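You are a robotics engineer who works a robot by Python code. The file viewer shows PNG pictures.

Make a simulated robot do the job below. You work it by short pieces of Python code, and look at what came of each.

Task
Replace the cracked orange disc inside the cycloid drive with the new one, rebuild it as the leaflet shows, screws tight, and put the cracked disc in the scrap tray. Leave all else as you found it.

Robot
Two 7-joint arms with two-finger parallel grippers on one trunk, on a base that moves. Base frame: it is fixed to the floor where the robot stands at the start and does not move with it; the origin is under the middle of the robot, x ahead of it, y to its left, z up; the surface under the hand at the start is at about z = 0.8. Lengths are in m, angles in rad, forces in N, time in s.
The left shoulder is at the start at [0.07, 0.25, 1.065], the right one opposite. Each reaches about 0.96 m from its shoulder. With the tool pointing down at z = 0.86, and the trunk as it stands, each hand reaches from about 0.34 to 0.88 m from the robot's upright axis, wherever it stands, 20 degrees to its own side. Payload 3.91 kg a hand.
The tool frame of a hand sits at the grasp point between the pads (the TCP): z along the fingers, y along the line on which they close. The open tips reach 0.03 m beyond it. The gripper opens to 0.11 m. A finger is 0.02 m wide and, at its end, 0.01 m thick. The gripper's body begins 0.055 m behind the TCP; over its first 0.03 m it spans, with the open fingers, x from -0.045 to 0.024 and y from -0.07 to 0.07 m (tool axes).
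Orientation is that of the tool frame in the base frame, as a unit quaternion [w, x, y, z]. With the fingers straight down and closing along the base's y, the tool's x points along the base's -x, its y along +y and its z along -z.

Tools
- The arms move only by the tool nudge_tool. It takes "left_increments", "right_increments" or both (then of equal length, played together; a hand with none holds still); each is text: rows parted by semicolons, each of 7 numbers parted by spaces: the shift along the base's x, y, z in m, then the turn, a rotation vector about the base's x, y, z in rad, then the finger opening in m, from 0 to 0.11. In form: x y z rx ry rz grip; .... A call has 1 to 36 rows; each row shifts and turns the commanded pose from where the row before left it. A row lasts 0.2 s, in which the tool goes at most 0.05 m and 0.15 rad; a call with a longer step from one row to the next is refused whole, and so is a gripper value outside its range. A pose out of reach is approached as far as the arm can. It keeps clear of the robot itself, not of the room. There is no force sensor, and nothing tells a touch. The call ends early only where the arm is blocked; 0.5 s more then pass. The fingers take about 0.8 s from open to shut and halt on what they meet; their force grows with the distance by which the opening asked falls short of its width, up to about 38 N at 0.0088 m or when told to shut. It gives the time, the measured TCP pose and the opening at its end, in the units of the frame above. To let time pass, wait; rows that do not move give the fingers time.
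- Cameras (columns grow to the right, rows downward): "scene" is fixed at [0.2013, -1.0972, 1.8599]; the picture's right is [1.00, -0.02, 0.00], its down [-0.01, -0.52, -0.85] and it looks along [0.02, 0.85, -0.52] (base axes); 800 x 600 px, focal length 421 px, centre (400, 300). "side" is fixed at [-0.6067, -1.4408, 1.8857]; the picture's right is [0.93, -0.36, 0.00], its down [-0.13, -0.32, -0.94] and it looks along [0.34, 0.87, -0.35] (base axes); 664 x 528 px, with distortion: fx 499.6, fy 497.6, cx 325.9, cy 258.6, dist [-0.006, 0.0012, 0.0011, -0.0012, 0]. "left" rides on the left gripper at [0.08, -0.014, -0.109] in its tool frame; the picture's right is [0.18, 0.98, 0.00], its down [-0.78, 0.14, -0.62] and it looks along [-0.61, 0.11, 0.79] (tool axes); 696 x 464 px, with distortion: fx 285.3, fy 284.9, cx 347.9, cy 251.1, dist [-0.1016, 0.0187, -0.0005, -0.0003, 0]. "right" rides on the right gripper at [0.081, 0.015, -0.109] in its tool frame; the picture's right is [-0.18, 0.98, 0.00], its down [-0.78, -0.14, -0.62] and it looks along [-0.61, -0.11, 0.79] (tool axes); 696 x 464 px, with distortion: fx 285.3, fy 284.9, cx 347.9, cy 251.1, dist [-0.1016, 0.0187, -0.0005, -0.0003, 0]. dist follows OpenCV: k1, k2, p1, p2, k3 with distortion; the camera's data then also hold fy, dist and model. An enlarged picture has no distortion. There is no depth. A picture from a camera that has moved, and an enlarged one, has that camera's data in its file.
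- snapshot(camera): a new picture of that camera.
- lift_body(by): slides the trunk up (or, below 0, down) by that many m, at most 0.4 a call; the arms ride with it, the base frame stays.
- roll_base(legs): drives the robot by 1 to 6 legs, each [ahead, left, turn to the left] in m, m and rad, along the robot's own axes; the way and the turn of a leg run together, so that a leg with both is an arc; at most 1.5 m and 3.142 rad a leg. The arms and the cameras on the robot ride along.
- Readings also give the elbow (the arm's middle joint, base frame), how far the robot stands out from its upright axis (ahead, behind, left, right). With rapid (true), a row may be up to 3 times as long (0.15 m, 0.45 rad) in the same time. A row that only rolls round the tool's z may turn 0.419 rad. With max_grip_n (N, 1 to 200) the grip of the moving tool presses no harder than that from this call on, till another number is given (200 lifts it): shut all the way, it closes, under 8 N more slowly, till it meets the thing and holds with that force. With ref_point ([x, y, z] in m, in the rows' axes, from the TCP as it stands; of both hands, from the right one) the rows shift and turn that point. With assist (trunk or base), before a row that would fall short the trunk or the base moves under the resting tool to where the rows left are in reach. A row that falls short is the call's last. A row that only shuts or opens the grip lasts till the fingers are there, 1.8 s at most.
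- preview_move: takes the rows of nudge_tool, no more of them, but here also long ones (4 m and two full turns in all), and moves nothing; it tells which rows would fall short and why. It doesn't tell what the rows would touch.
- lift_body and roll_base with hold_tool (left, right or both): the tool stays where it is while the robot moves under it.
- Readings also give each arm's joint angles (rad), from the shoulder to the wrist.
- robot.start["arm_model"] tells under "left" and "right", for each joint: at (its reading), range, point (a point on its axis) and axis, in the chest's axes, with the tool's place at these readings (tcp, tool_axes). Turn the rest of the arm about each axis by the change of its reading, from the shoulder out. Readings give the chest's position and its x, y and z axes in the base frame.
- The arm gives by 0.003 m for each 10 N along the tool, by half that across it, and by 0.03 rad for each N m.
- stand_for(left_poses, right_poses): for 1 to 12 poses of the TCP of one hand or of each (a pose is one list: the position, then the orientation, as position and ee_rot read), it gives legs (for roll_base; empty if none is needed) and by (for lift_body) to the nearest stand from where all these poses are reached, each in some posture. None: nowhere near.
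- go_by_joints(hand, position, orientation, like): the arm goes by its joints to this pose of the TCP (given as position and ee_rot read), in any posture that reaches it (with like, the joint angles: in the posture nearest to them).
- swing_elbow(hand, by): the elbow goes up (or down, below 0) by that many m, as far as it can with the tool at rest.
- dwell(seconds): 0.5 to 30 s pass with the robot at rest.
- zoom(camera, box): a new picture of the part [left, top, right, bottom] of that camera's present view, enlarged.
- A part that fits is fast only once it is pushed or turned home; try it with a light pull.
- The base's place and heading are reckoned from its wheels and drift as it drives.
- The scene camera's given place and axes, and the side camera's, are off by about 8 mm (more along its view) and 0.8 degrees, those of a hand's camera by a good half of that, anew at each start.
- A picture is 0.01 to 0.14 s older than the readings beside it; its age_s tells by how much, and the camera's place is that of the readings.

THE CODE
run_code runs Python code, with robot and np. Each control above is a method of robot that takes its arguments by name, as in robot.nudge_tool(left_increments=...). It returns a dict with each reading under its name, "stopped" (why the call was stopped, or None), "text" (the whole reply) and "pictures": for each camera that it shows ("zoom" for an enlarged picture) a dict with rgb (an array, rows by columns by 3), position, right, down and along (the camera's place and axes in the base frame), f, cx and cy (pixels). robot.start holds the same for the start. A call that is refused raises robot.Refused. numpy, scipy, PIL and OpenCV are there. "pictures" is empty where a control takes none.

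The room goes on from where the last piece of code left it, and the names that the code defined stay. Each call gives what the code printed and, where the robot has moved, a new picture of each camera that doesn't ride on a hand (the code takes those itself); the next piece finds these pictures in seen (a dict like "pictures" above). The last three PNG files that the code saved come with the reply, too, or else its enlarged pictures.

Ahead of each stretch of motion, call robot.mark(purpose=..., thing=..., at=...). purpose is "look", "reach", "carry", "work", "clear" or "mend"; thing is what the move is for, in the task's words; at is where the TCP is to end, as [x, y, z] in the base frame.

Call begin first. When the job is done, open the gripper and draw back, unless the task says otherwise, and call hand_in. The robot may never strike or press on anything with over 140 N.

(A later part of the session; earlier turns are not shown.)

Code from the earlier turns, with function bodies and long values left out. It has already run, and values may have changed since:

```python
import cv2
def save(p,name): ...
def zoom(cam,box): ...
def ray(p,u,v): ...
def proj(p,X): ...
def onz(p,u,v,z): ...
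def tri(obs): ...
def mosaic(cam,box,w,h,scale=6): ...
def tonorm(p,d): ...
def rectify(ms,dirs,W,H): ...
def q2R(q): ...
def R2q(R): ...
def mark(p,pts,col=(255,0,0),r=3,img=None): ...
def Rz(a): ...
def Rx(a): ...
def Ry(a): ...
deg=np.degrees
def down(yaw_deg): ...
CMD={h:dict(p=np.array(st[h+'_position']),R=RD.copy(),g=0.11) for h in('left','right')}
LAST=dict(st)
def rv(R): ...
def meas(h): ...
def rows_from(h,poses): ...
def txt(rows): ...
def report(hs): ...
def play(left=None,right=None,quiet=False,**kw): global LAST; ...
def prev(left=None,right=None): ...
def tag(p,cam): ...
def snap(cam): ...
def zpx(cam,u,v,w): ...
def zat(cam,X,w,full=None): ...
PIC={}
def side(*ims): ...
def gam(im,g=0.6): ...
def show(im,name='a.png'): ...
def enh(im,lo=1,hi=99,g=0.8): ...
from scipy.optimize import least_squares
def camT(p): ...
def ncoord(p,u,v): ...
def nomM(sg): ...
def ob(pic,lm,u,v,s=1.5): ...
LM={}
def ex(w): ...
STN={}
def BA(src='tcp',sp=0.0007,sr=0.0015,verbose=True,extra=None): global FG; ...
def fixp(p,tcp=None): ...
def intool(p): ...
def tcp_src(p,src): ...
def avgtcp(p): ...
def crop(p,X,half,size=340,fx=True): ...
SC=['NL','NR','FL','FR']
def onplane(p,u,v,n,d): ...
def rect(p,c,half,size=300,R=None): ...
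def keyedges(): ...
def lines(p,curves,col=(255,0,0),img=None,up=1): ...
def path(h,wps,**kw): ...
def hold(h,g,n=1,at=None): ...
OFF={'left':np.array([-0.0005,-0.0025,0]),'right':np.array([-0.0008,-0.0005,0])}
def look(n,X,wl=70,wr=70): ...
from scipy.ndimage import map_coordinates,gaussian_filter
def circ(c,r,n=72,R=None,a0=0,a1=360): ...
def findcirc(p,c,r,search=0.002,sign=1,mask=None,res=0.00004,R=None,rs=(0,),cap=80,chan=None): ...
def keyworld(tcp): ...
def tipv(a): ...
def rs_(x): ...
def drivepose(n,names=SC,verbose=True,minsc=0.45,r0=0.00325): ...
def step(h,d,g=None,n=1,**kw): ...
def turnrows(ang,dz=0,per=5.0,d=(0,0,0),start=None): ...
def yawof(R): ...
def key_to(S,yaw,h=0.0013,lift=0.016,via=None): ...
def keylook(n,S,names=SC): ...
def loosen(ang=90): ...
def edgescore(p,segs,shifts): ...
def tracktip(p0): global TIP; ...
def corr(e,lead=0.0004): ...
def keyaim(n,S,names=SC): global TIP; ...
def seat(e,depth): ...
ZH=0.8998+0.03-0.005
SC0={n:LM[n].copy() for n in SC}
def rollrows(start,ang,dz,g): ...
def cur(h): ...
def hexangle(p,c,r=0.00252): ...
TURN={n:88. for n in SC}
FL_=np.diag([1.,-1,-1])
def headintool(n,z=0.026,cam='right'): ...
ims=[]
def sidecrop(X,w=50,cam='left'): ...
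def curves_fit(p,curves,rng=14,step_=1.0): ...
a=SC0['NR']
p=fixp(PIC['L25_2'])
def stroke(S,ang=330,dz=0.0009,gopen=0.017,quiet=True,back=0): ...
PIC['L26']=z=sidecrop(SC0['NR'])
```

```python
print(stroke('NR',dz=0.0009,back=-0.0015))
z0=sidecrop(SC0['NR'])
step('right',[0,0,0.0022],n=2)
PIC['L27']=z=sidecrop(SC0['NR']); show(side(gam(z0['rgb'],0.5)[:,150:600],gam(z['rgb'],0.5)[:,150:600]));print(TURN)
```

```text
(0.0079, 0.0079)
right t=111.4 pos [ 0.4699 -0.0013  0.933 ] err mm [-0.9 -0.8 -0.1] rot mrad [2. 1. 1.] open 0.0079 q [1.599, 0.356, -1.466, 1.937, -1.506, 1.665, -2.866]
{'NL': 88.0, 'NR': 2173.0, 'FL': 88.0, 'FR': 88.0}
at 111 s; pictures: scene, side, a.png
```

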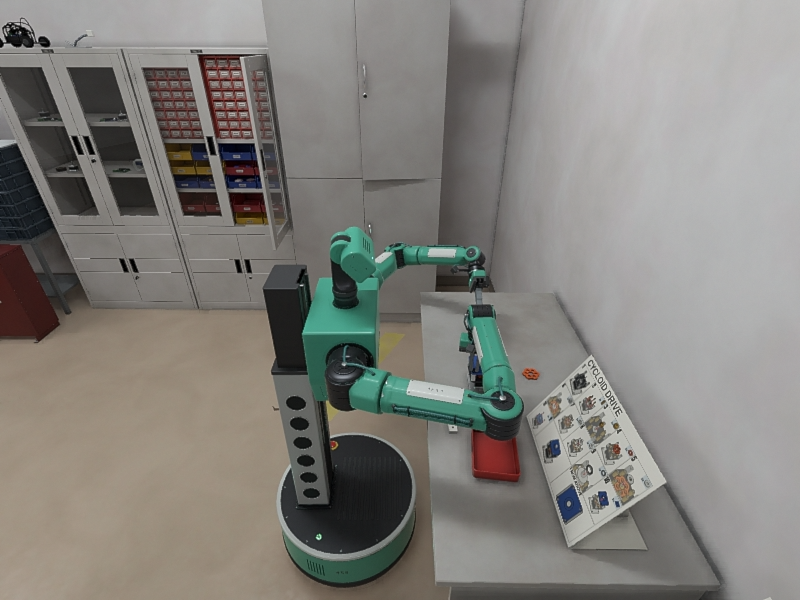

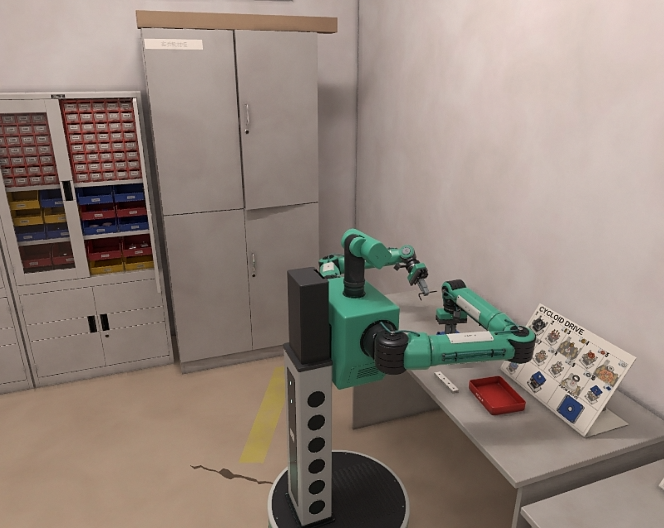

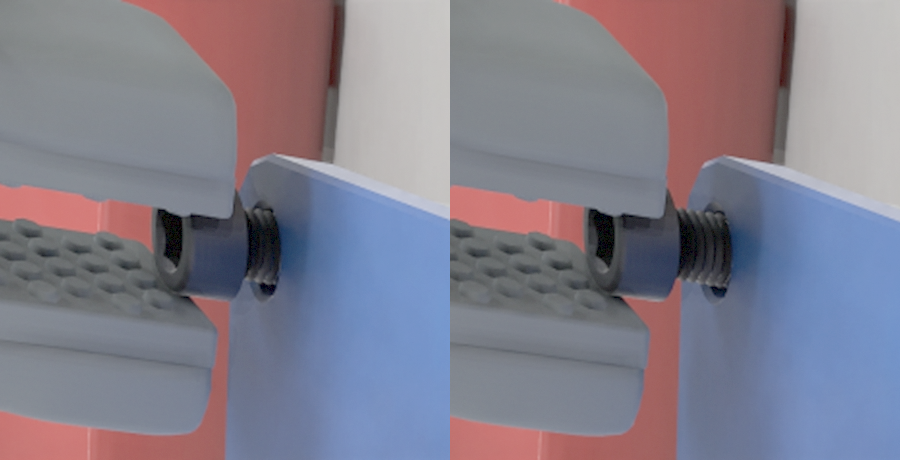

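```python
for i in range(4):
    p=fixp(PIC['L6r']); c,r,sc_=findcirc(p,LM['rk%d'%i],0.0034,0.002,res=0.0001); ob('L6r','rk%d'%i,*proj(p,c)[0],1.0)
keep=dict(STN);keepLM={n:LM[n].copy() for n in SC}
BA('avg',sp=0.0006,sr=0.0015,verbose=False)
print([LM['rk%d'%i] for i in range(4)],[LM[n] for n in SC])
SC0={n:LM[n].copy() for n in SC};LM.update({n:SC0[n]+[0,0,0.00025] for n in SC})
OFF['right']=np.array([-0.0008,0.0,0.0006])
c=CMD['right']['p'];rk=LM['rk0']
tgt=np.array([rk[0],rk[1],rk[2]+0.030+0.013+0.008])-OFF['right']
s=path('right',[(c+[0,0,0.012],None,0)],v=0.005,ease=False)
s+=path('right',[(c+[-0.015,-0.025,0.022],down(50),0),(tgt+[0,0,0.05],down(-70),0),(tgt,down(-90),0)],v=0.03,w=0.14,start=s[-1])
robot.mark(purpose='carry',thing='screw',at=list(tgt));play(right=s)
PIC['R28']=f=snap('right');PIC['R28z']=zpx('right',345,205,80);PIC['R28r']=zat('right',LM['rk1']+[0,0.01,0],240,fixp(f));PIC['D28']=zat('side',tgt-[0,0,0.04],40,fixp(snap('side')))
show(side(gam(PIC['R28z']['rgb']),gam(PIC['R28r']['rgb'])));show(gam(PIC['D28']['rgb']),'b.png')
```

```text
cost 24.1 FG [ 9.7557  0.8161 29.8058]
left [-0.68  6.81 -1.19  3.7  -1.75  9.93] +- [0.3 0.4 0.5 1.8 1.7 1.3]
right [-1.63 -0.3   5.67 -0.96  3.65  8.43] +- [0.3 0.3 0.5 1.8 1.7 1.2]
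[array([ 0.3842, -0.1665,  0.8111]), array([ 0.385 , -0.1346,  0.8111]), array([ 0.386 , -0.1026,  0.8111]), array([ 0.387 , -0.0708,  0.8108])] [array([0.4722, 0.0777, 0.8998]), array([ 0.47  , -0.0002,  0.8998]), array([0.5501, 0.0754, 0.8997]), array([ 0.5479, -0.0024,  0.8998])]
right t=117.2 pos [ 0.3836 -0.1652  0.8619] err mm [-1.4  1.3  0.4] rot mrad [0. 3. 3.] open 0.0079 q [1.566, 0.845, -1.627, 2.386, -1.618, 1.534, -0.03]
at 117 s; pictures: scene, side, a.png, b.png
```

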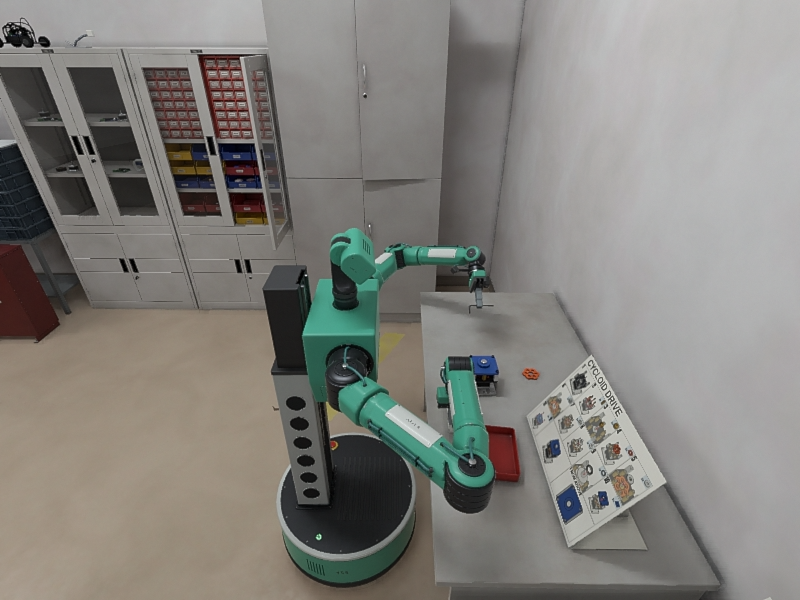

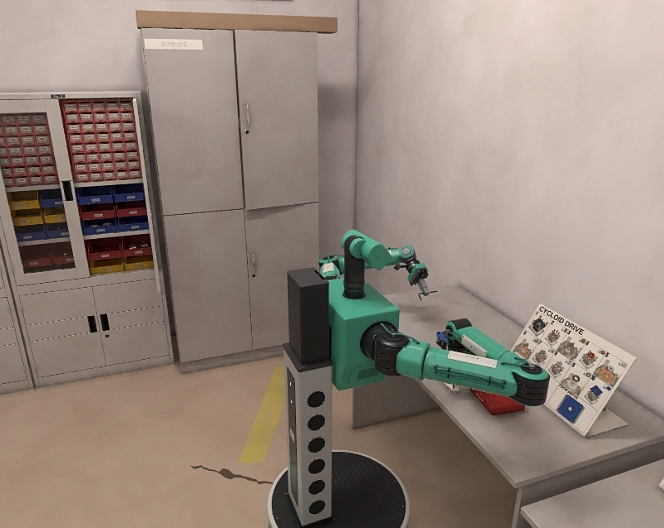

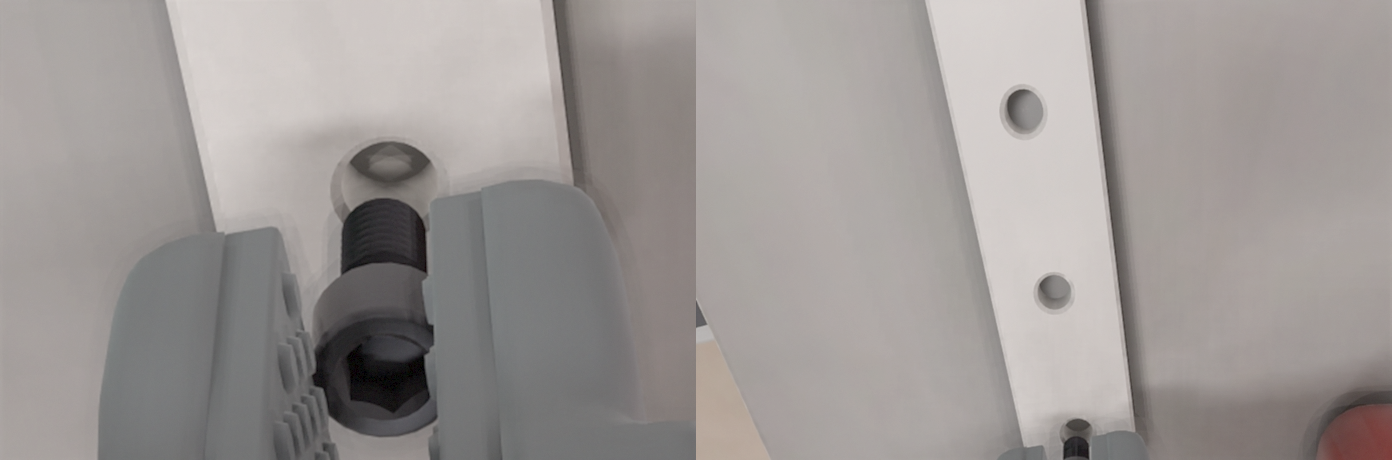

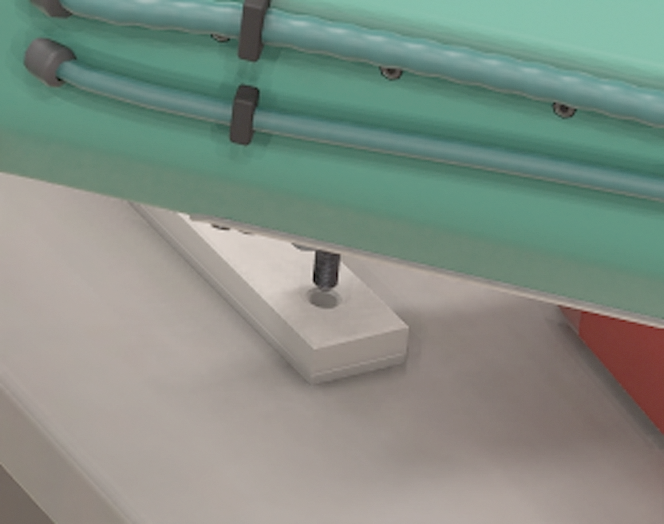

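```python
def refine(n,items,zw=70,sp=0.0007,sr=0.0018,verbose=True,minsc=0.45,search=0.0025,res_=0.00006):
    """refine a hand camera's pose from known circles: items = (centre, radius, sign, mask)"""
    f=PIC[n];cam=f['cam'];P0,R0=avgtcp(f);f0=fixp(f,(P0,R0));ob_=[]
    for X,r,sg in items:
        u,v=proj(f0,X)[0]
        if not(12<u<684 and 8<v<290): continue
        z=zpx(cam,u,v,zw);p=fixp(z,(P0,R0));c,_,sc_=findcirc(p,X,r,search,sign=sg,res=res_)
        if verbose: print(np.round((c-X)[:2]*1e3,2),round(sc_,2),end=';')
        if sc_>minsc: ob_.append((z,X,proj(p,c)[0]))
    def res(x):
        T=(P0+x[:3],ex(x[3:])@R0)
        return np.r_[np.concatenate([proj(fixp(z,T),X)[0]-uv for z,X,uv in ob_])/1.2,x[:3]/sp,x[3:]/sr]
    s=least_squares(res,np.zeros(6),x_scale=1e-3,loss='soft_l1');T=(P0+s.x[:3],ex(s.x[3:])@R0);STN[(cam,f['k'])]=T
    if verbose: print(' res',np.round(s.fun[:-6],1),'vs cmd',np.round((T[0]-f['cmd'][0])*1e3,2),np.round(rv(T[1]@f['cmd'][1].T)*1e3,1))
    return T
RK=[LM['rk%d'%i].copy() for i in range(4)]
T=refine('R28',[(RK[i],0.0034,1) for i in (1,2,3)])
print('hole in tool',T[1].T@(RK[0]-T[0])*1e3)
p=intool(PIC['R28z']);ims=[]
def screwcurves(top,ax=(0,0,1),L=0.010):
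    ax=np.array(ax,float);top=np.array(top)
    return [circ(top,0.00325),circ(top+ax*0.0005,0.0048),circ(top+ax*0.006,0.0048),circ(top+ax*(0.006+L-0.0006),0.003)]
for z in (0.0265,0.0275):
    c,r,s_=findcirc(p,[0,0,z],0.00325,0.002,R=FL_);print(c*1e3,s_)
    ims.append(lines(p,screwcurves(c)+[circ(T[1].T@(RK[0]-T[0]),0.0034)],img=gam(p['rgb'],0.45))[:,200:560])
show(cv2.resize(side(*ims),None,fx=1.6,fy=1.6,interpolation=cv2.INTER_CUBIC))
```

```text
[-0.29  0.42] 0.86;[-0.25  0.24] 0.73; res [ 0.4  0.3 -0.3 -0.2] vs cmd [-1.27  0.31  1.82] [0.3 3.  2.9]
hole in tool [-0.3262  0.6272 52.2226]
[-1.4744 -0.6821 26.5   ] 0.3607241074702727
[-2.0735 -0.8818 27.5   ] 0.3273555085936585
at 117 s; pictures: a.png
```

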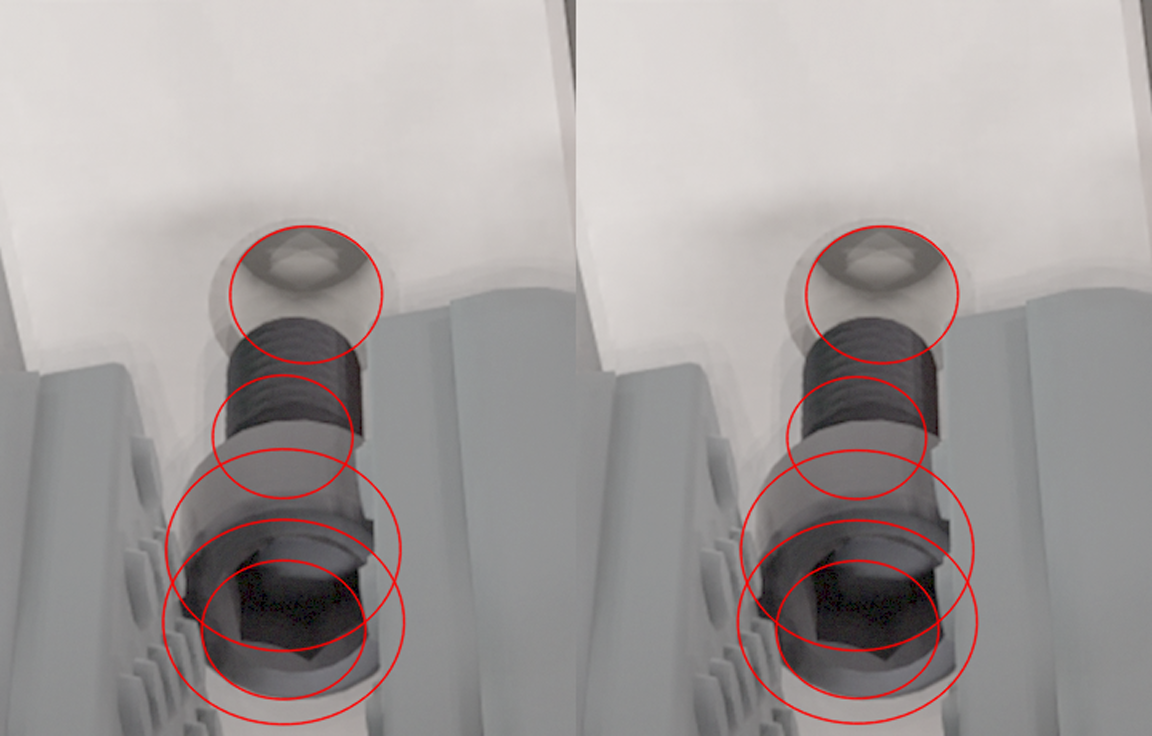

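```python
h=T[1].T@(RK[0]-T[0]);d=T[1]@np.array([h[0],h[1],0]);d=np.r_[corr(d[:2],0.0003),0]
c=CMD['right']['p'];R=CMD['right']['R']
s=[(c+d*f+[0,0,-z],R,0) for f,z in((.6,.002),(1,.005),(1,.008),(1,.0115),(1,.0145),(1,.0158))]
robot.mark(purpose='carry',thing='screw',at=list(s[-1][0]));play(right=s)
PIC['R29']=snap('right');PIC['R29z']=zpx('right',345,205,80);z1=PIC['R29z']
T=refine('R29',[(RK[i],0.0034,1) for i in (1,2,3)]);print('hole in tool',T[1].T@(RK[0]-T[0])*1e3)
D=zat('side',RK[0],40,fixp(snap('side')))
show(side(gam(z1['rgb'],0.5),gam(D['rgb'])))
```

```text
right t=118.7 pos [ 0.3837 -0.1668  0.8506] err mm [-0.9 -0.4  4.9] rot mrad [-1. -1.  6.] open 0.008 q [1.539, 0.845, -1.642, 2.384, -1.658, 1.52, -0.033]
[-0.55 -0.17] 0.85;[-0.53 -0.26] 0.72; res [ 0.2  0.2 -0.1 -0.2] vs cmd [-0.55 -0.    5.66] [-0.9 -1.3  5. ]
hole in tool [-0.1233  0.0248 40.2559]
at 119 s; pictures: scene, side, a.png
```

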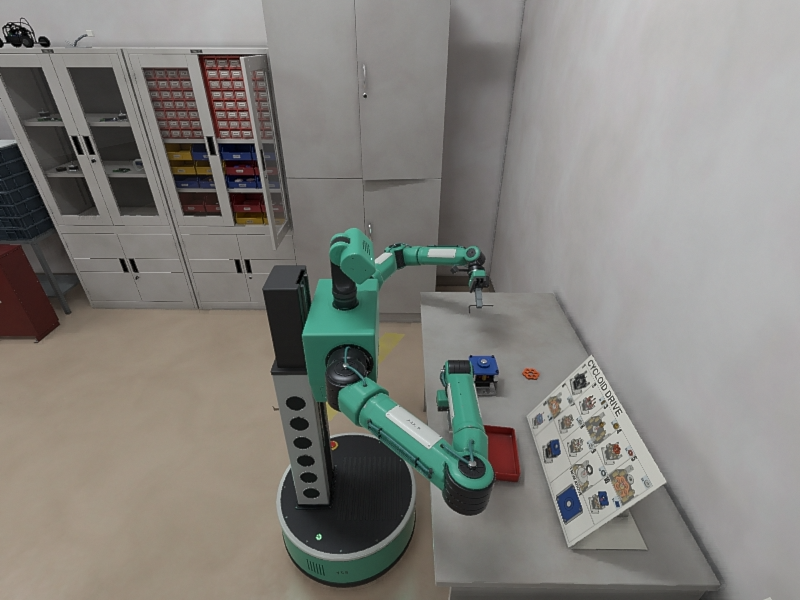

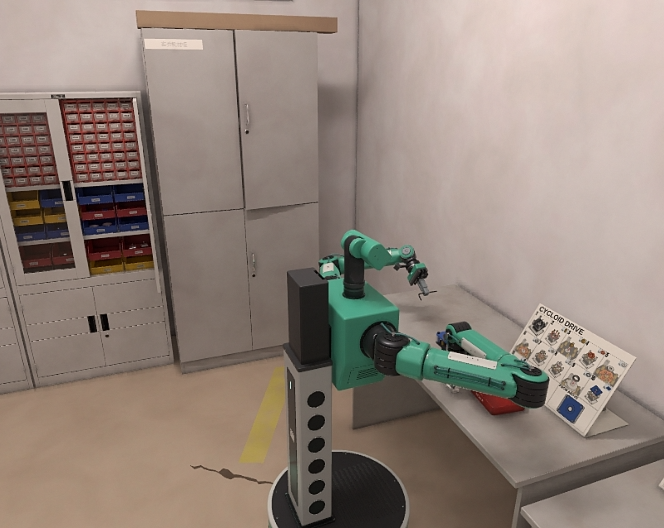

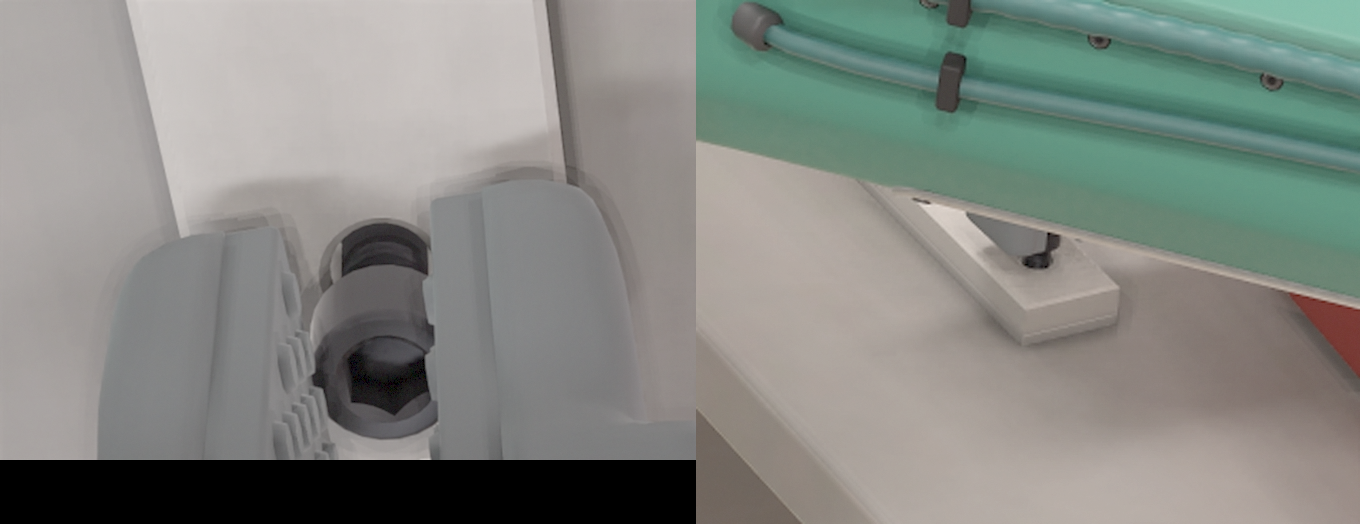

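```python
p=intool(PIC['R28z'])
for L in (0.012,0.014,0.016): print(L,proj(p,circ([0,0,0.0265+0.006+L-0.0006],0.003))[:,1].min(),proj(p,circ([0,0,0.0265+0.006],0.0048))[:,1].min())
c=CMD['right']['p'];R=CMD['right']['R']
RACKZ=c[2]+0.0042; RACKC={0:c+[0,0,0.0042]}
Y0={'NR':-255,'FR':-255,'FL':-255,'NL':-255}
def approach_screw(S,yaw,pre,h=0.012,via=[]):
    tgt=np.array([*SC0[S][:2],ZH+h])-OFF['right'];st_=pre[-1];y0=yawof(st_[1]);
    while y0>yaw+330:y0-=360
    while y0<yaw-30:y0+=360
    a=st_[0];top=0.955
    wp=[([a[0],a[1],a[2]+0.03],down(y0+(yaw-y0)*0.12),0.02),([a[0]+0.02,a[1]+0.03,top-0.005],down(y0+(yaw-y0)*0.45),0.02),([tgt[0],tgt[1]-0.005,top],down(y0+(yaw-y0)*0.9),0.02),(tgt,down(yaw),0.02)]
    return path('right',wp,v=0.03,w=0.14,start=st_)
pre=[(c+[0,0,0.004],R,0),(c+[0,0,0.004],R,0.02),(c+[0,0,0.012],R,0.02)]
s=approach_screw('FR',-255,pre)
prev(right=pre+s)
robot.mark(purpose='clear',thing='screw',at=list(pre[-1][0]));play(right=pre,quiet=True)
robot.mark(purpose='reach',thing='screw',at=list(s[-1][0]));play(right=s)
look('30',LM['FR']+[0,0,0.006],80,110)
show(np.vstack([side(gam(PIC['L30']['rgb']),gam(PIC['R30']['rgb'])),side(gam(zat('scene',RK[0],40,fixp(snap('scene')))['rgb'])[70:530,52:748],gam(PIC['R30z']['rgb']))]))
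print([l for l in LAST['text'].split('\n') if 'allow' in l])
```

```text
0.012 199.28901264581833 258.6134971532364
0.014 185.49680340924476 258.6134971532364
0.016 171.96582020975308 258.6134971532364
every row is in reach
right t=125.0 pos [ 0.5482 -0.0021  0.9354] err mm [-0.5  0.3 -0.8] rot mrad [-6.  2.  6.] open 0.0199 q [1.752, 0.332, -1.646, 1.703, -1.403, 1.534, 2.663]
["right joints allow a turn about the tool's z of: [0.349, -5.585]"]
at 125 s; pictures: scene, side, a.png
```

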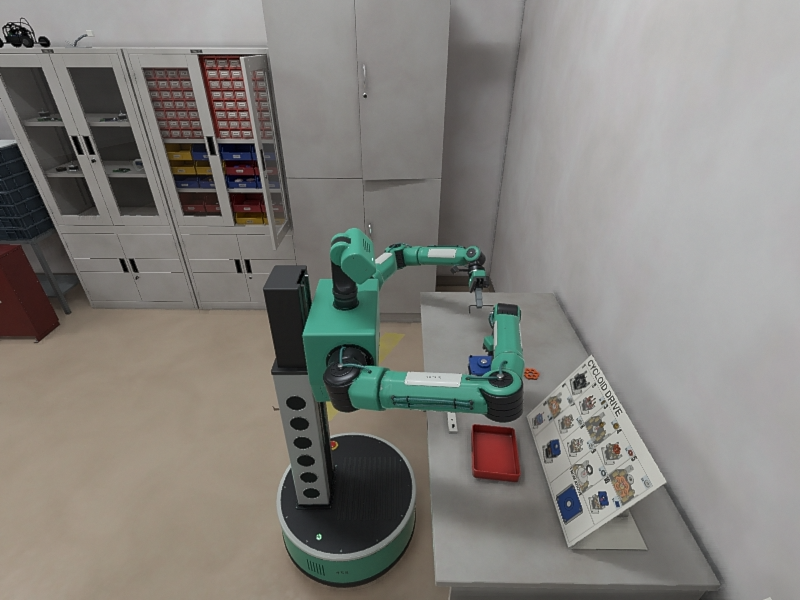

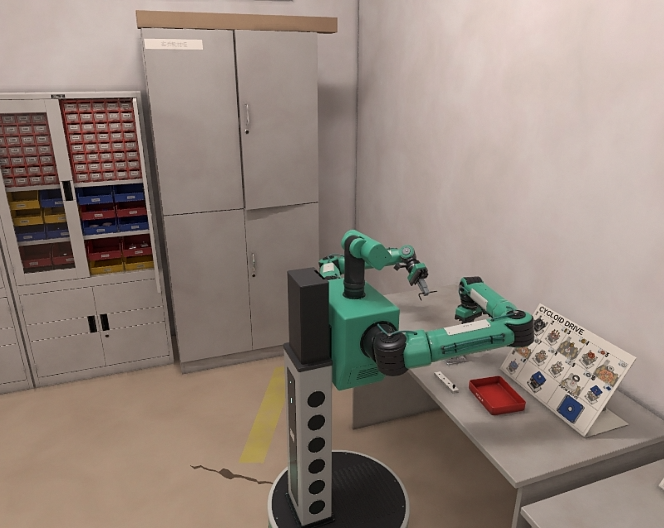

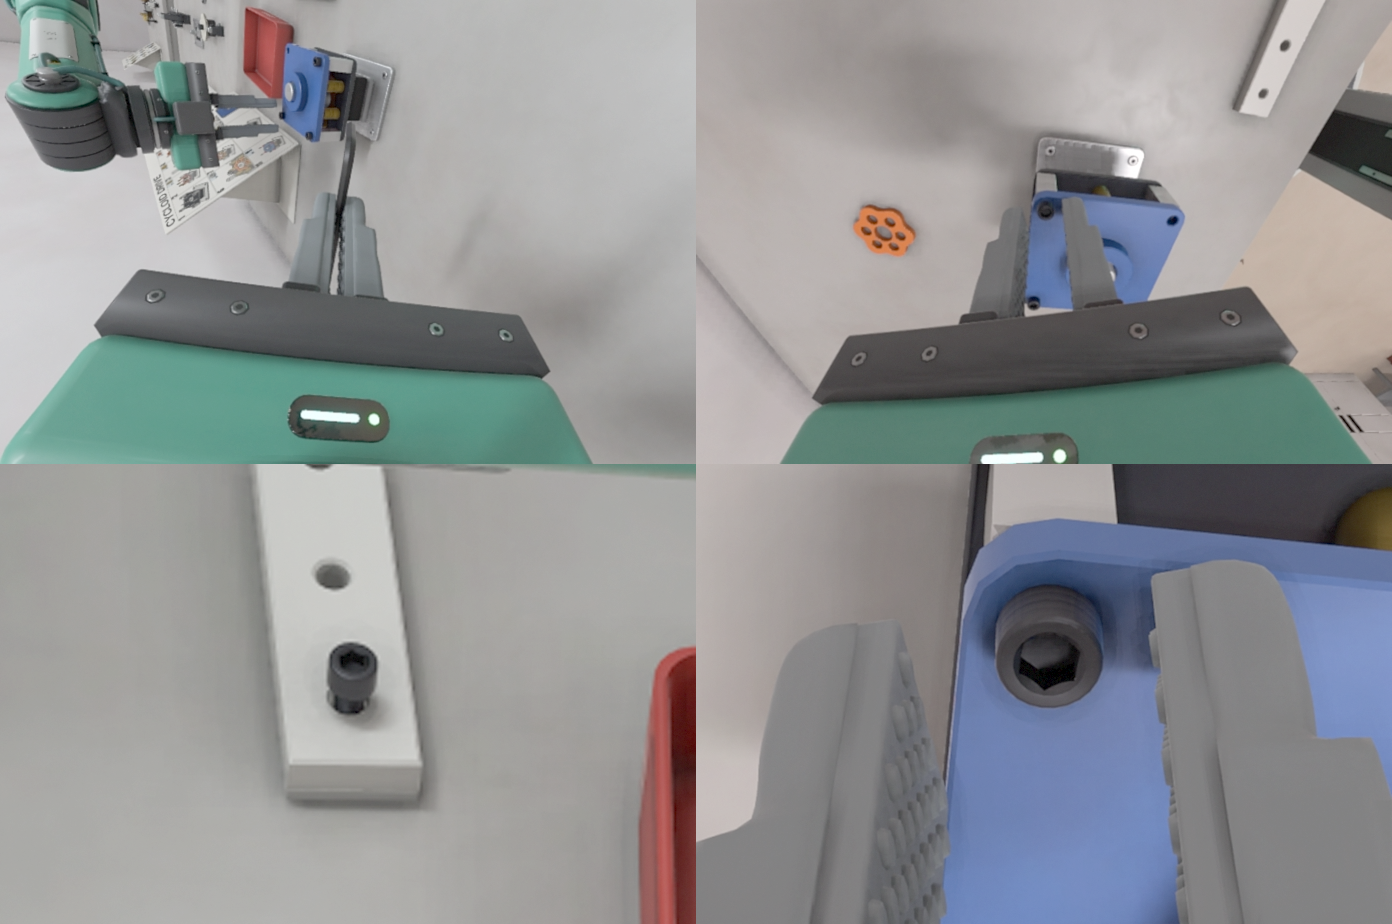

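```python
def grip_screw(n,S,names):
    T=drivepose('R'+n,names);tipc=T[0]+T[1]@[0,0,0.03]; d=np.array([*SC0[S][:2],0])-tipc;d[:2]=corr(d[:2]*-1,0.0003)
    tgt=CMD['right']['p']+d;tgt[2]=ZH-0.0003
    print('head in tool',T[1].T@(LM[S]-T[0])*1e3,'shift',(tgt-CMD['right']['p'])*1e3)
    s=path('right',[(tgt,None,0.017)],v=0.005,nmin=3)
    play(right=s+hold('right',0,1,s[-1]),max_grip_n=18)
def run_out(S,first):
    ims=[]
    robot.mark(purpose='work',thing='screw',at=list(CMD['right']['p']+[0,0,0.004]))
    play(right=rollrows(cur('right'),first,0.0009,0),quiet=True);TURN[S]+=first
    for i in range(4):
        if i: print(stroke(S,dz=0.0009 if i<3 else 0.0013),end=' ')
        ims.append(gam(sidecrop(SC0[S],40)['rgb'],0.5)[60:400,170:500])
    step('right',[0,0,0.002],n=2)
    ims.append(gam(sidecrop(SC0[S],40)['rgb'],0.5)[60:400,170:500]);show(side(*ims))
grip_screw('30','FR',['FR'])
run_out('FR',317)
```

```text
FR [-0.42  0.33  0.  ] 0.54; res [-0. -0.] vs cmd [-0.35 -0.22 -0.36] [-5.6  1.1  7. ]
head in tool [-0.5118  0.2907 35.837 ] shift [ -0.2112   0.1919 -11.7   ]
right t=127.4 pos [ 0.5485 -0.0027  0.9248] err mm [ 0.  -0.5  0.3] rot mrad [-7.  0.  6.] open 0.0091 q [1.738, 0.332, -1.656, 1.709, -1.421, 1.52, 2.669]
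(0.0091, 0.0083) (0.009, 0.0089) (0.0088, 0.0077) right t=156.4 pos [ 0.548  -0.0034  0.9303] err mm [-0.5 -1.2 -0.2] rot mrad [2. 1. 6.] open 0.0077 q [1.602, 0.335, -1.48, 1.71, -1.529, 1.663, -2.85]
at 156 s; pictures: scene, side, a.png
```

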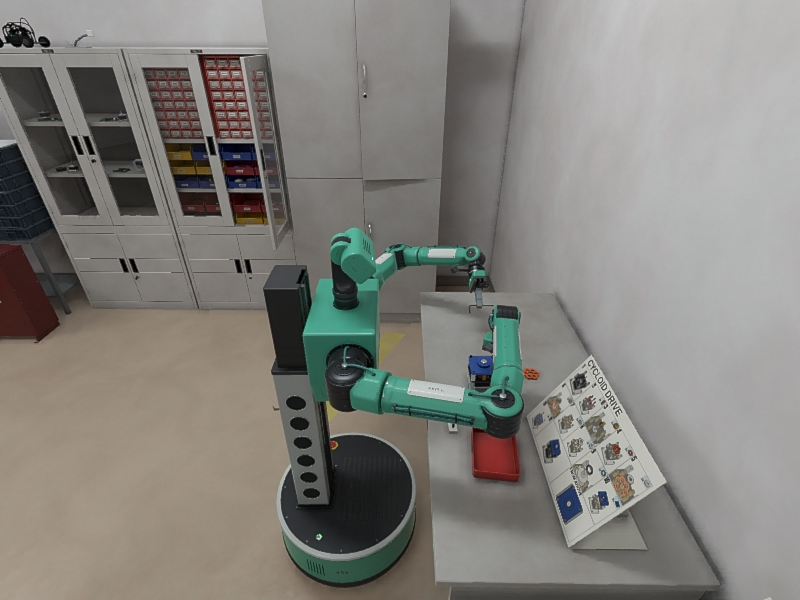

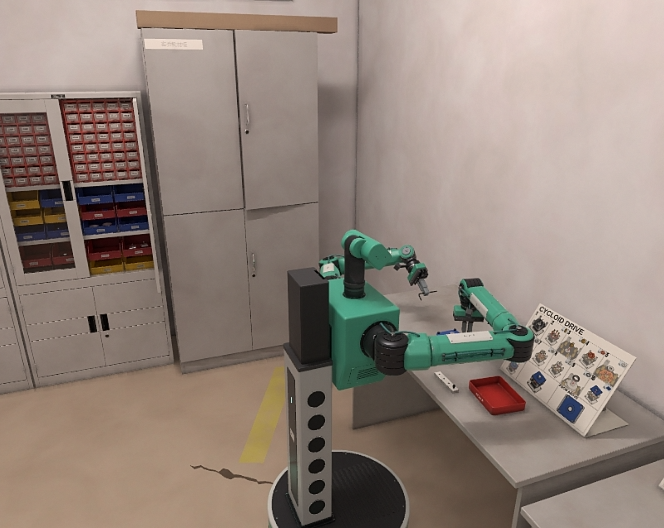

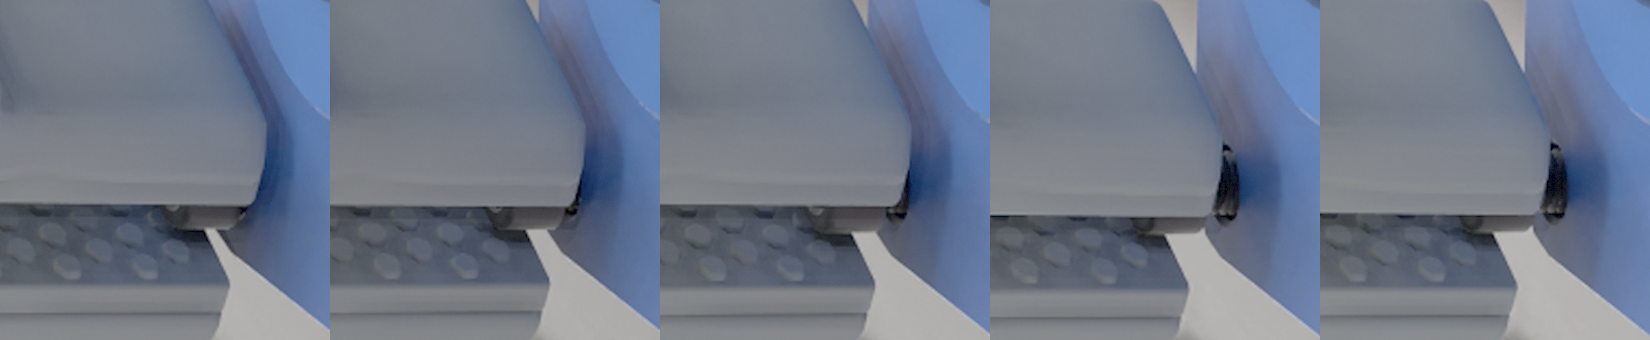

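```python
print(stroke('FR',dz=0.0015,back=-0.002))
z0=sidecrop(SC0['FR'],40)
step('right',[0,0,0.002],n=2)
z1=sidecrop(SC0['FR'],40);z2=zpx('right',345,215,60)
show(side(gam(z0['rgb'],0.5)[:,100:560],gam(z1['rgb'],0.5)[:,100:560],gam(z2['rgb'],0.5)[:,100:560]))
```

```text
(0.009, 0.009)
right t=165.5 pos [ 0.5486 -0.0031  0.9329] err mm [ 0.1 -0.9  0.9] rot mrad [-3.  1.  0.] open 0.0089 q [1.587, 0.33, -1.464, 1.709, -1.543, 1.681, -2.845]
at 165 s; pictures: scene, side, a.png
```

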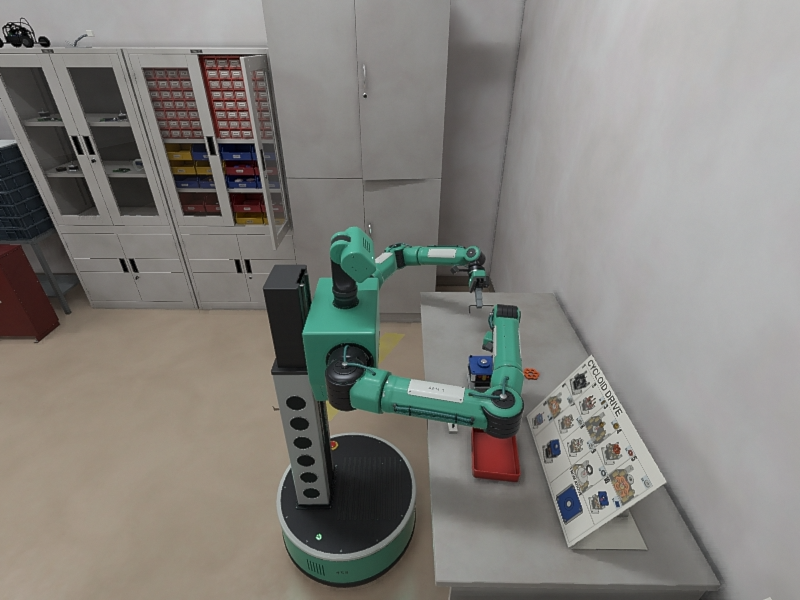

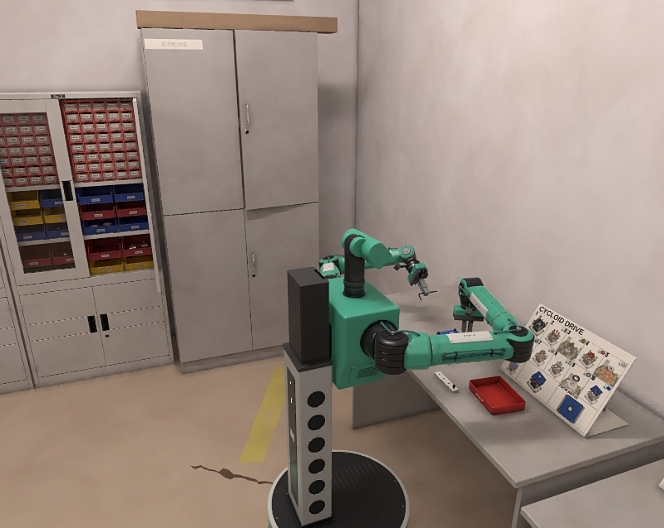

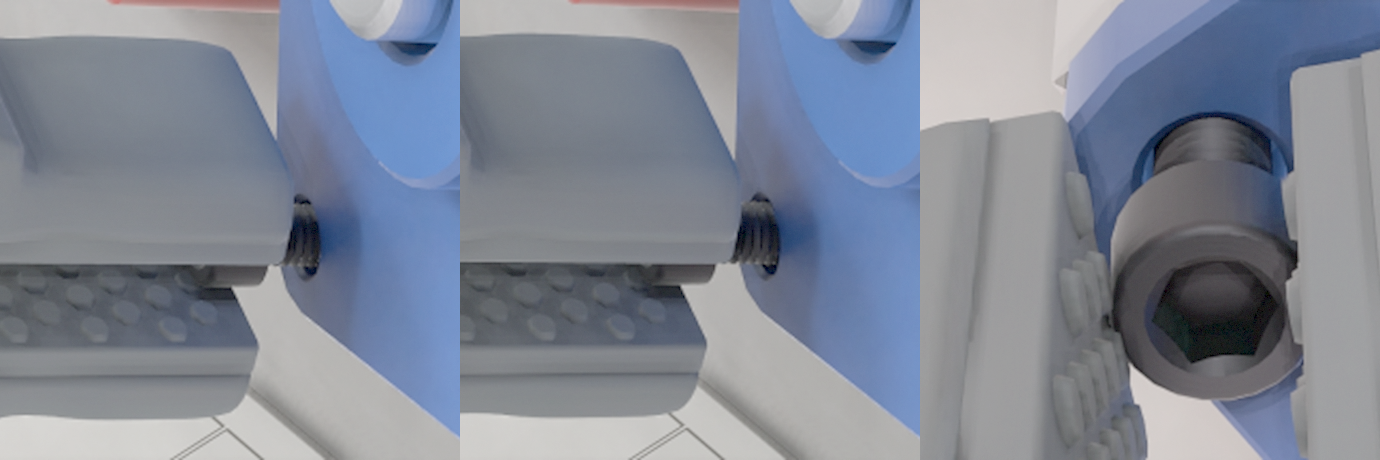

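```python
def headz():
    p=intool(zpx('right',345,218,50)); c,r,s_=findcirc(p,[0,0,0.0265],0.00325,0.0018,R=FL_)
    d=ray(p,*proj(p,c)[0]); X=p['position']+d*(0-p['position'][0])/d[0]; return X,s_,p,c
def to_rack(i,n):
    X,s_,p,cc=headz();print('head in hand',X*1e3,round(s_,2)); hz=float(np.clip(X[2],0.0245,0.0285)) if s_>0.35 else 0.0265
    c=CMD['right']['p'];rk=RK[i];y0=yawof(CMD['right']['R'])
    tgt=np.array([rk[0],rk[1],rk[2]+hz+0.018+0.005])-OFF['right']
    s=path('right',[(c+[0,0,0.012],None,0)],v=0.005,ease=False)
    a=s[-1][0];via=np.array([0.44,min(a[1],0.03)-0.045,0.962]) if a[1]>0.04 else np.array([a[0]-0.02,-0.04,0.955])
    s+=path('right',[(a+[-0.006,-0.004,0.016],down(y0-15),0),(via,down(y0-60),0),(tgt+[0,0,0.05],down(-75),0),(tgt,down(-90),0)],v=0.03,w=0.14,start=s[-1])
    robot.mark(purpose='carry',thing='screw',at=list(tgt-[0,0,0.009]));play(right=s)
    PIC['R'+n]=snap('right');PIC['R'+n+'z']=z=zpx('right',345,205,80)
    its=[(RK[j],0.0034,1) for j in range(i+1,4)]
    T=refine('R'+n,its) if i<3 else avgtcp(PIC['R'+n])
    p=fixp(z,T);hc,_,s2=findcirc(p,rk,0.0034,0.002,mask=lambda a:np.abs(a-90)<60,res=0.00006)
    h=T[1].T@(rk-T[0]);print('hole in tool',h*1e3,'local',(hc-rk)*1e3,round(s2,2))
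    show(lines(intool(z),screwcurves([0,0,hz],L=0.012)+[circ(h,0.0034)],img=gam(z['rgb'],0.45))[:,150:620],'b.png')
    return T,h,hz,hc
def into_rack(i,T,h,hz):
    d=T[1]@np.array([h[0],h[1],0]);d=np.r_[corr(-d[:2],0.0003),0]
    dz=h[2]-(hz+0.0138)+0.0002;c=CMD['right']['p'];R=CMD['right']['R']
    s=[(c+d*f+[0,0,-z*dz],R,0) for f,z in((.7,.15),(1,.4),(1,.65),(1,.87),(1,1))]
    play(right=s);c=s[-1][0];RACKC[i]=c
    T=avgtcp(snap('right'));print('z err',(T[0]-c)[2]*1e3)
    return [(c,R,0.02),(c+[0,0,0.005],R,0.02),(c+[0,0,0.012],R,0.02)]
T,h,hz,hc=to_rack(1,'31')
```

```text
head in hand [ 0.     -0.027  25.5506] 0.4
right t=170.9 pos [ 0.3851 -0.1366  0.8606] err mm [-0.7 -2.   1.5] rot mrad [-4.  1.  6.] open 0.0089 q [1.534, 0.744, -1.614, 2.354, -1.641, 1.545, 0.035]
[-0.16 -0.29] 0.87;[-0.17 -0.2 ] 0.71; res [-0.1 -0.2  0.1  0.1] vs cmd [-0.51 -1.55  0.88] [-4.1  1.   6.1]
hole in tool [ 1.7554 -0.225  48.8233] local [0.092  0.3474 0.    ] 0.94
at 171 s; pictures: scene, side, b.png
```

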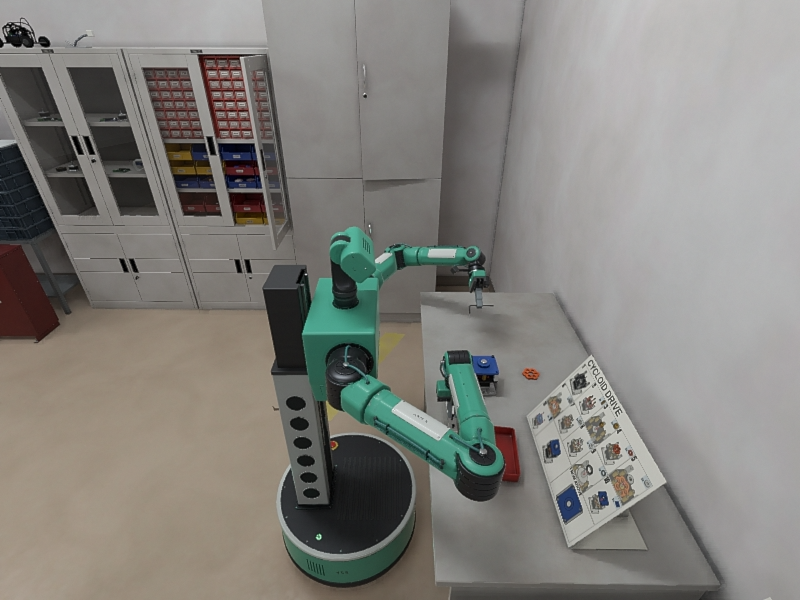

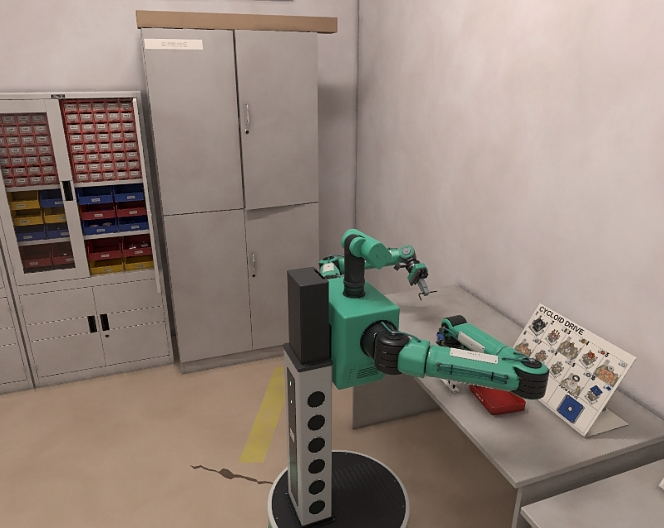

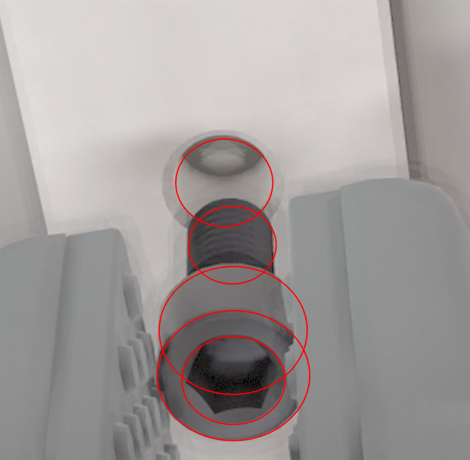

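```python
pre=into_rack(1,T,h,hz)
def next_screw(pre,S,yaw,n):
    s=approach_screw(S,yaw,pre)
    robot.mark(purpose='clear',thing='screw',at=list(pre[-1][0]));play(right=pre,quiet=True)
    robot.mark(purpose='reach',thing='screw',at=list(s[-1][0]));play(right=s)
    look(n,LM[S]+[0,0,0.006],0,110)
    show(side(gam(zat('scene',RK[1],50,fixp(snap('scene')))['rgb'])[70:530,152:648],gam(PIC['R'+n+'z']['rgb'])))
next_screw(pre,'FL',-262,'32')
```

```text
right t=172.2 pos [ 0.3862 -0.1348  0.8498] err mm [ 0.5 -1.6  0.4] rot mrad [-6. -0.  6.] open 0.0089 q [1.517, 0.74, -1.627, 2.351, -1.667, 1.538, 0.035]
z err 0.7648063590536269
right t=178.4 pos [0.5498 0.0737 0.9378] err mm [-1.1 -1.7  1.6] rot mrad [-0.  3.  8.] open 0.0198 q [1.761, 0.145, -1.649, 1.548, -1.382, 1.524, 2.815]
at 178 s; pictures: scene, side, a.png
```

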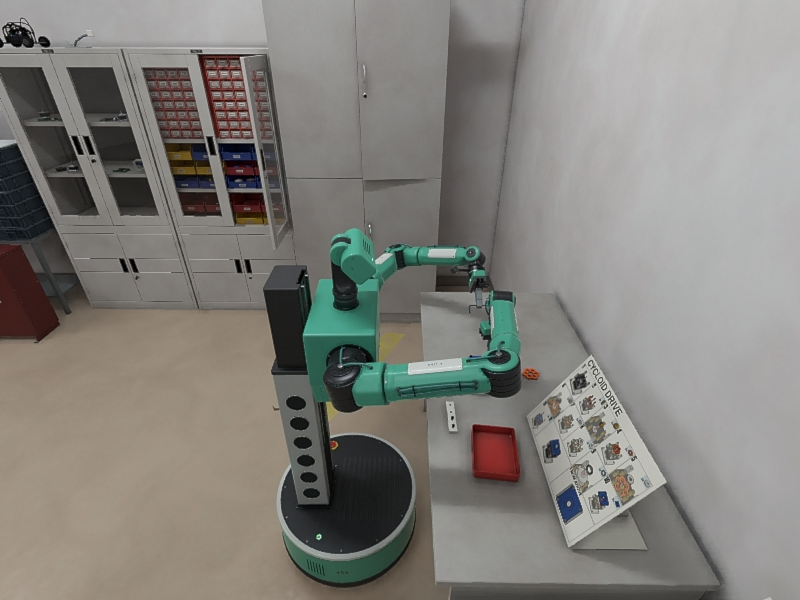

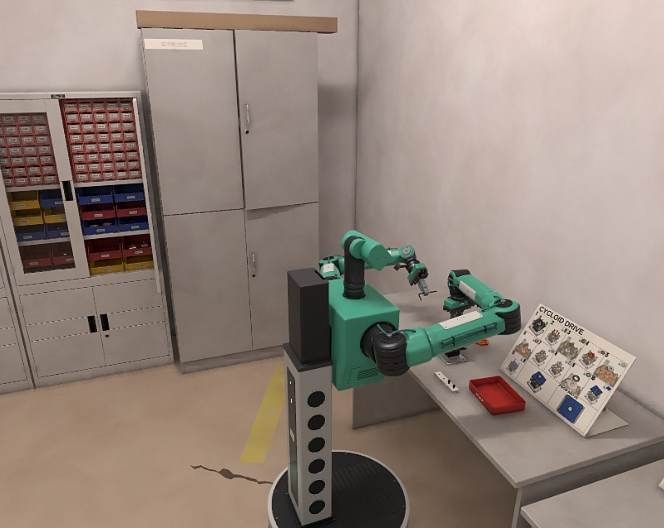

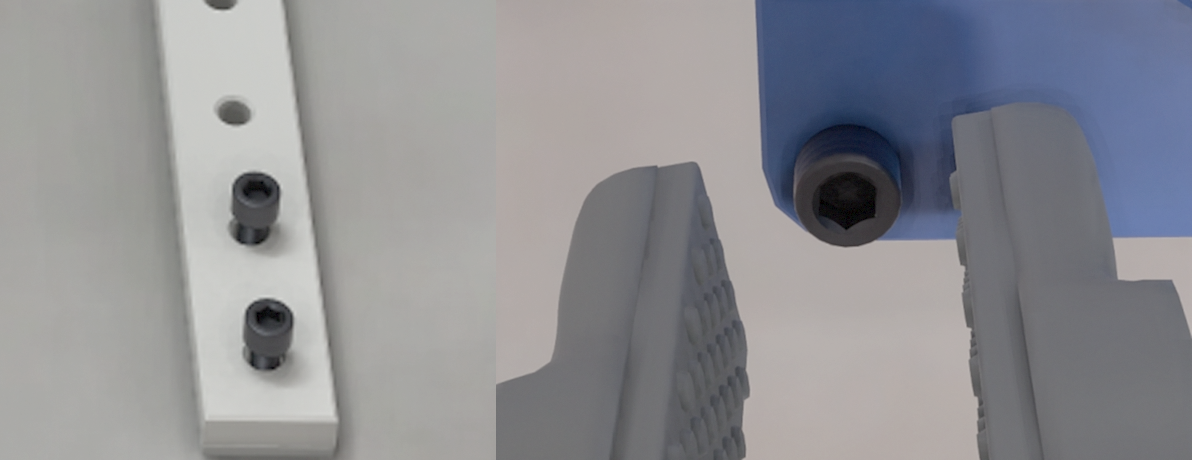

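```python
def run_out(S):
    first=deg(LAST['right_joint angles'][6]+2.86)
    robot.mark(purpose='work',thing='screw',at=list(CMD['right']['p']+[0,0,0.005]))
    play(right=rollrows(cur('right'),first,0.0009,0),quiet=True);TURN[S]+=first
    for i in range(3): print(stroke(S,dz=0.0009),end=' ')
    print(stroke(S,ang=260,dz=0.0016))
    z0=sidecrop(SC0[S],50);step('right',[0,0,0.002],n=2)
    z1=sidecrop(SC0[S],50);z2=zpx('right',345,215,60)
    show(side(gam(z0['rgb'],0.5)[:,100:560],gam(z1['rgb'],0.5)[:,100:560],gam(z2['rgb'],0.5)[:,100:560]))
grip_screw('32','FL',['FL'])
run_out('FL')
```

```text
FL [-0.17  0.64  0.  ] 0.37;Traceback (most recent call last):
  File "code56", line 11, in <module>
    grip_screw('32','FL',['FL'])
    ~~~~~~~~~~^^^^^^^^^^^^^^^^^^
  File "code52", line 3, in grip_screw
    T=drivepose('R'+n,names);tipc=T[0]+T[1]@[0,0,0.03]; d=np.array([*SC0[S][:2],0])-tipc;d[:2]=corr(d[:2]*-1,0.0003)
  File "code26", line 22, in drivepose
    s=least_squares(res,np.zeros(6),x_scale=1e-3,loss='soft_l1');T=(P0+s.x[:3],ex(s.x[3:])@R0);STN[(cam,f['k'])]=T
  File "code26", line 21, in res
    return np.r_[np.concatenate([proj(fixp(z,T),LM[m])[0]-uv for z,m,uv in ob_])/1.2,x[:3]/0.0007,x[3:]/0.0018]
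                 ~~~~~~~~~~~~~~^^^^^^^^^^^^^^^^^^^^^^^^^^^^^^^^^^^^^^^^^^^^^^^^^
ValueError: need at least one array to concatenate
at 178 s; pictures: 389_zoom.png
```

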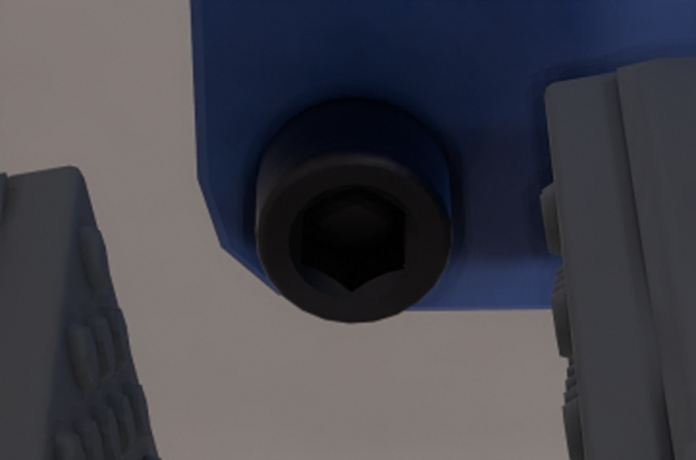

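```python
def headcurves(top,campos,ax=np.array([0,0,-1.])):
    top=np.array(top,float);v=campos-top;a0=deg(np.arctan2(v[1],v[0]))
    return [circ(top,0.00325,40),circ(top+ax*0.0004,0.00485,40,a0=a0+100,a1=a0+260),circ(top+ax*0.0059,0.00485,40,a0=a0-75,a1=a0+75)]
def findhead(p,top,rng=45):
    sh,s_=curves_fit(p,headcurves(top,p['position']),rng);uv=proj(p,top)[0]+sh
    return onz(p,*uv,top[2]),s_
def grip_screw(n,S):
    T=avgtcp(PIC['R'+n]);p=fixp(zat('right',LM[S],60,fixp(PIC['R'+n],T)),T);X,s_=findhead(p,LM[S]);print('head',(X-LM[S])*1e3,round(s_,2));assert s_>0.4
    tipc=T[0]+T[1]@[0,0,0.03]; d=X-tipc;d[:2]=corr(d[:2]*-1,0.0003)
    tgt=CMD['right']['p']+d;tgt[2]=ZH-0.0003
    print('shift',(tgt-CMD['right']['p'])*1e3)
    s=path('right',[(tgt,None,0.017)],v=0.005,nmin=3)
    play(right=s+hold('right',0,1,s[-1]),max_grip_n=18)
grip_screw('32','FL')
run_out('FL')
```

```text
head [-0.2265  0.5783  0.    ] 0.74
shift [ -0.1246   1.0648 -11.7   ]
right t=180.4 pos [0.5509 0.0751 0.9254] err mm [ 0.1 -1.4  0.9] rot mrad [-3. -0.  9.] open 0.0088 q [1.747, 0.14, -1.663, 1.552, -1.4, 1.51, 2.82]
(0.0089, 0.0088) (0.0078, 0.0077) (0.0091, 0.0091) (0.0078, 0.0078)
right t=217.0 pos [0.5498 0.0761 0.933 ] err mm [-1.  -0.4  1.3] rot mrad [-6.  6.  6.] open 0.0078 q [1.627, 0.141, -1.494, 1.548, -1.518, 1.658, -2.843]
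at 217 s; pictures: scene, side, a.png
```

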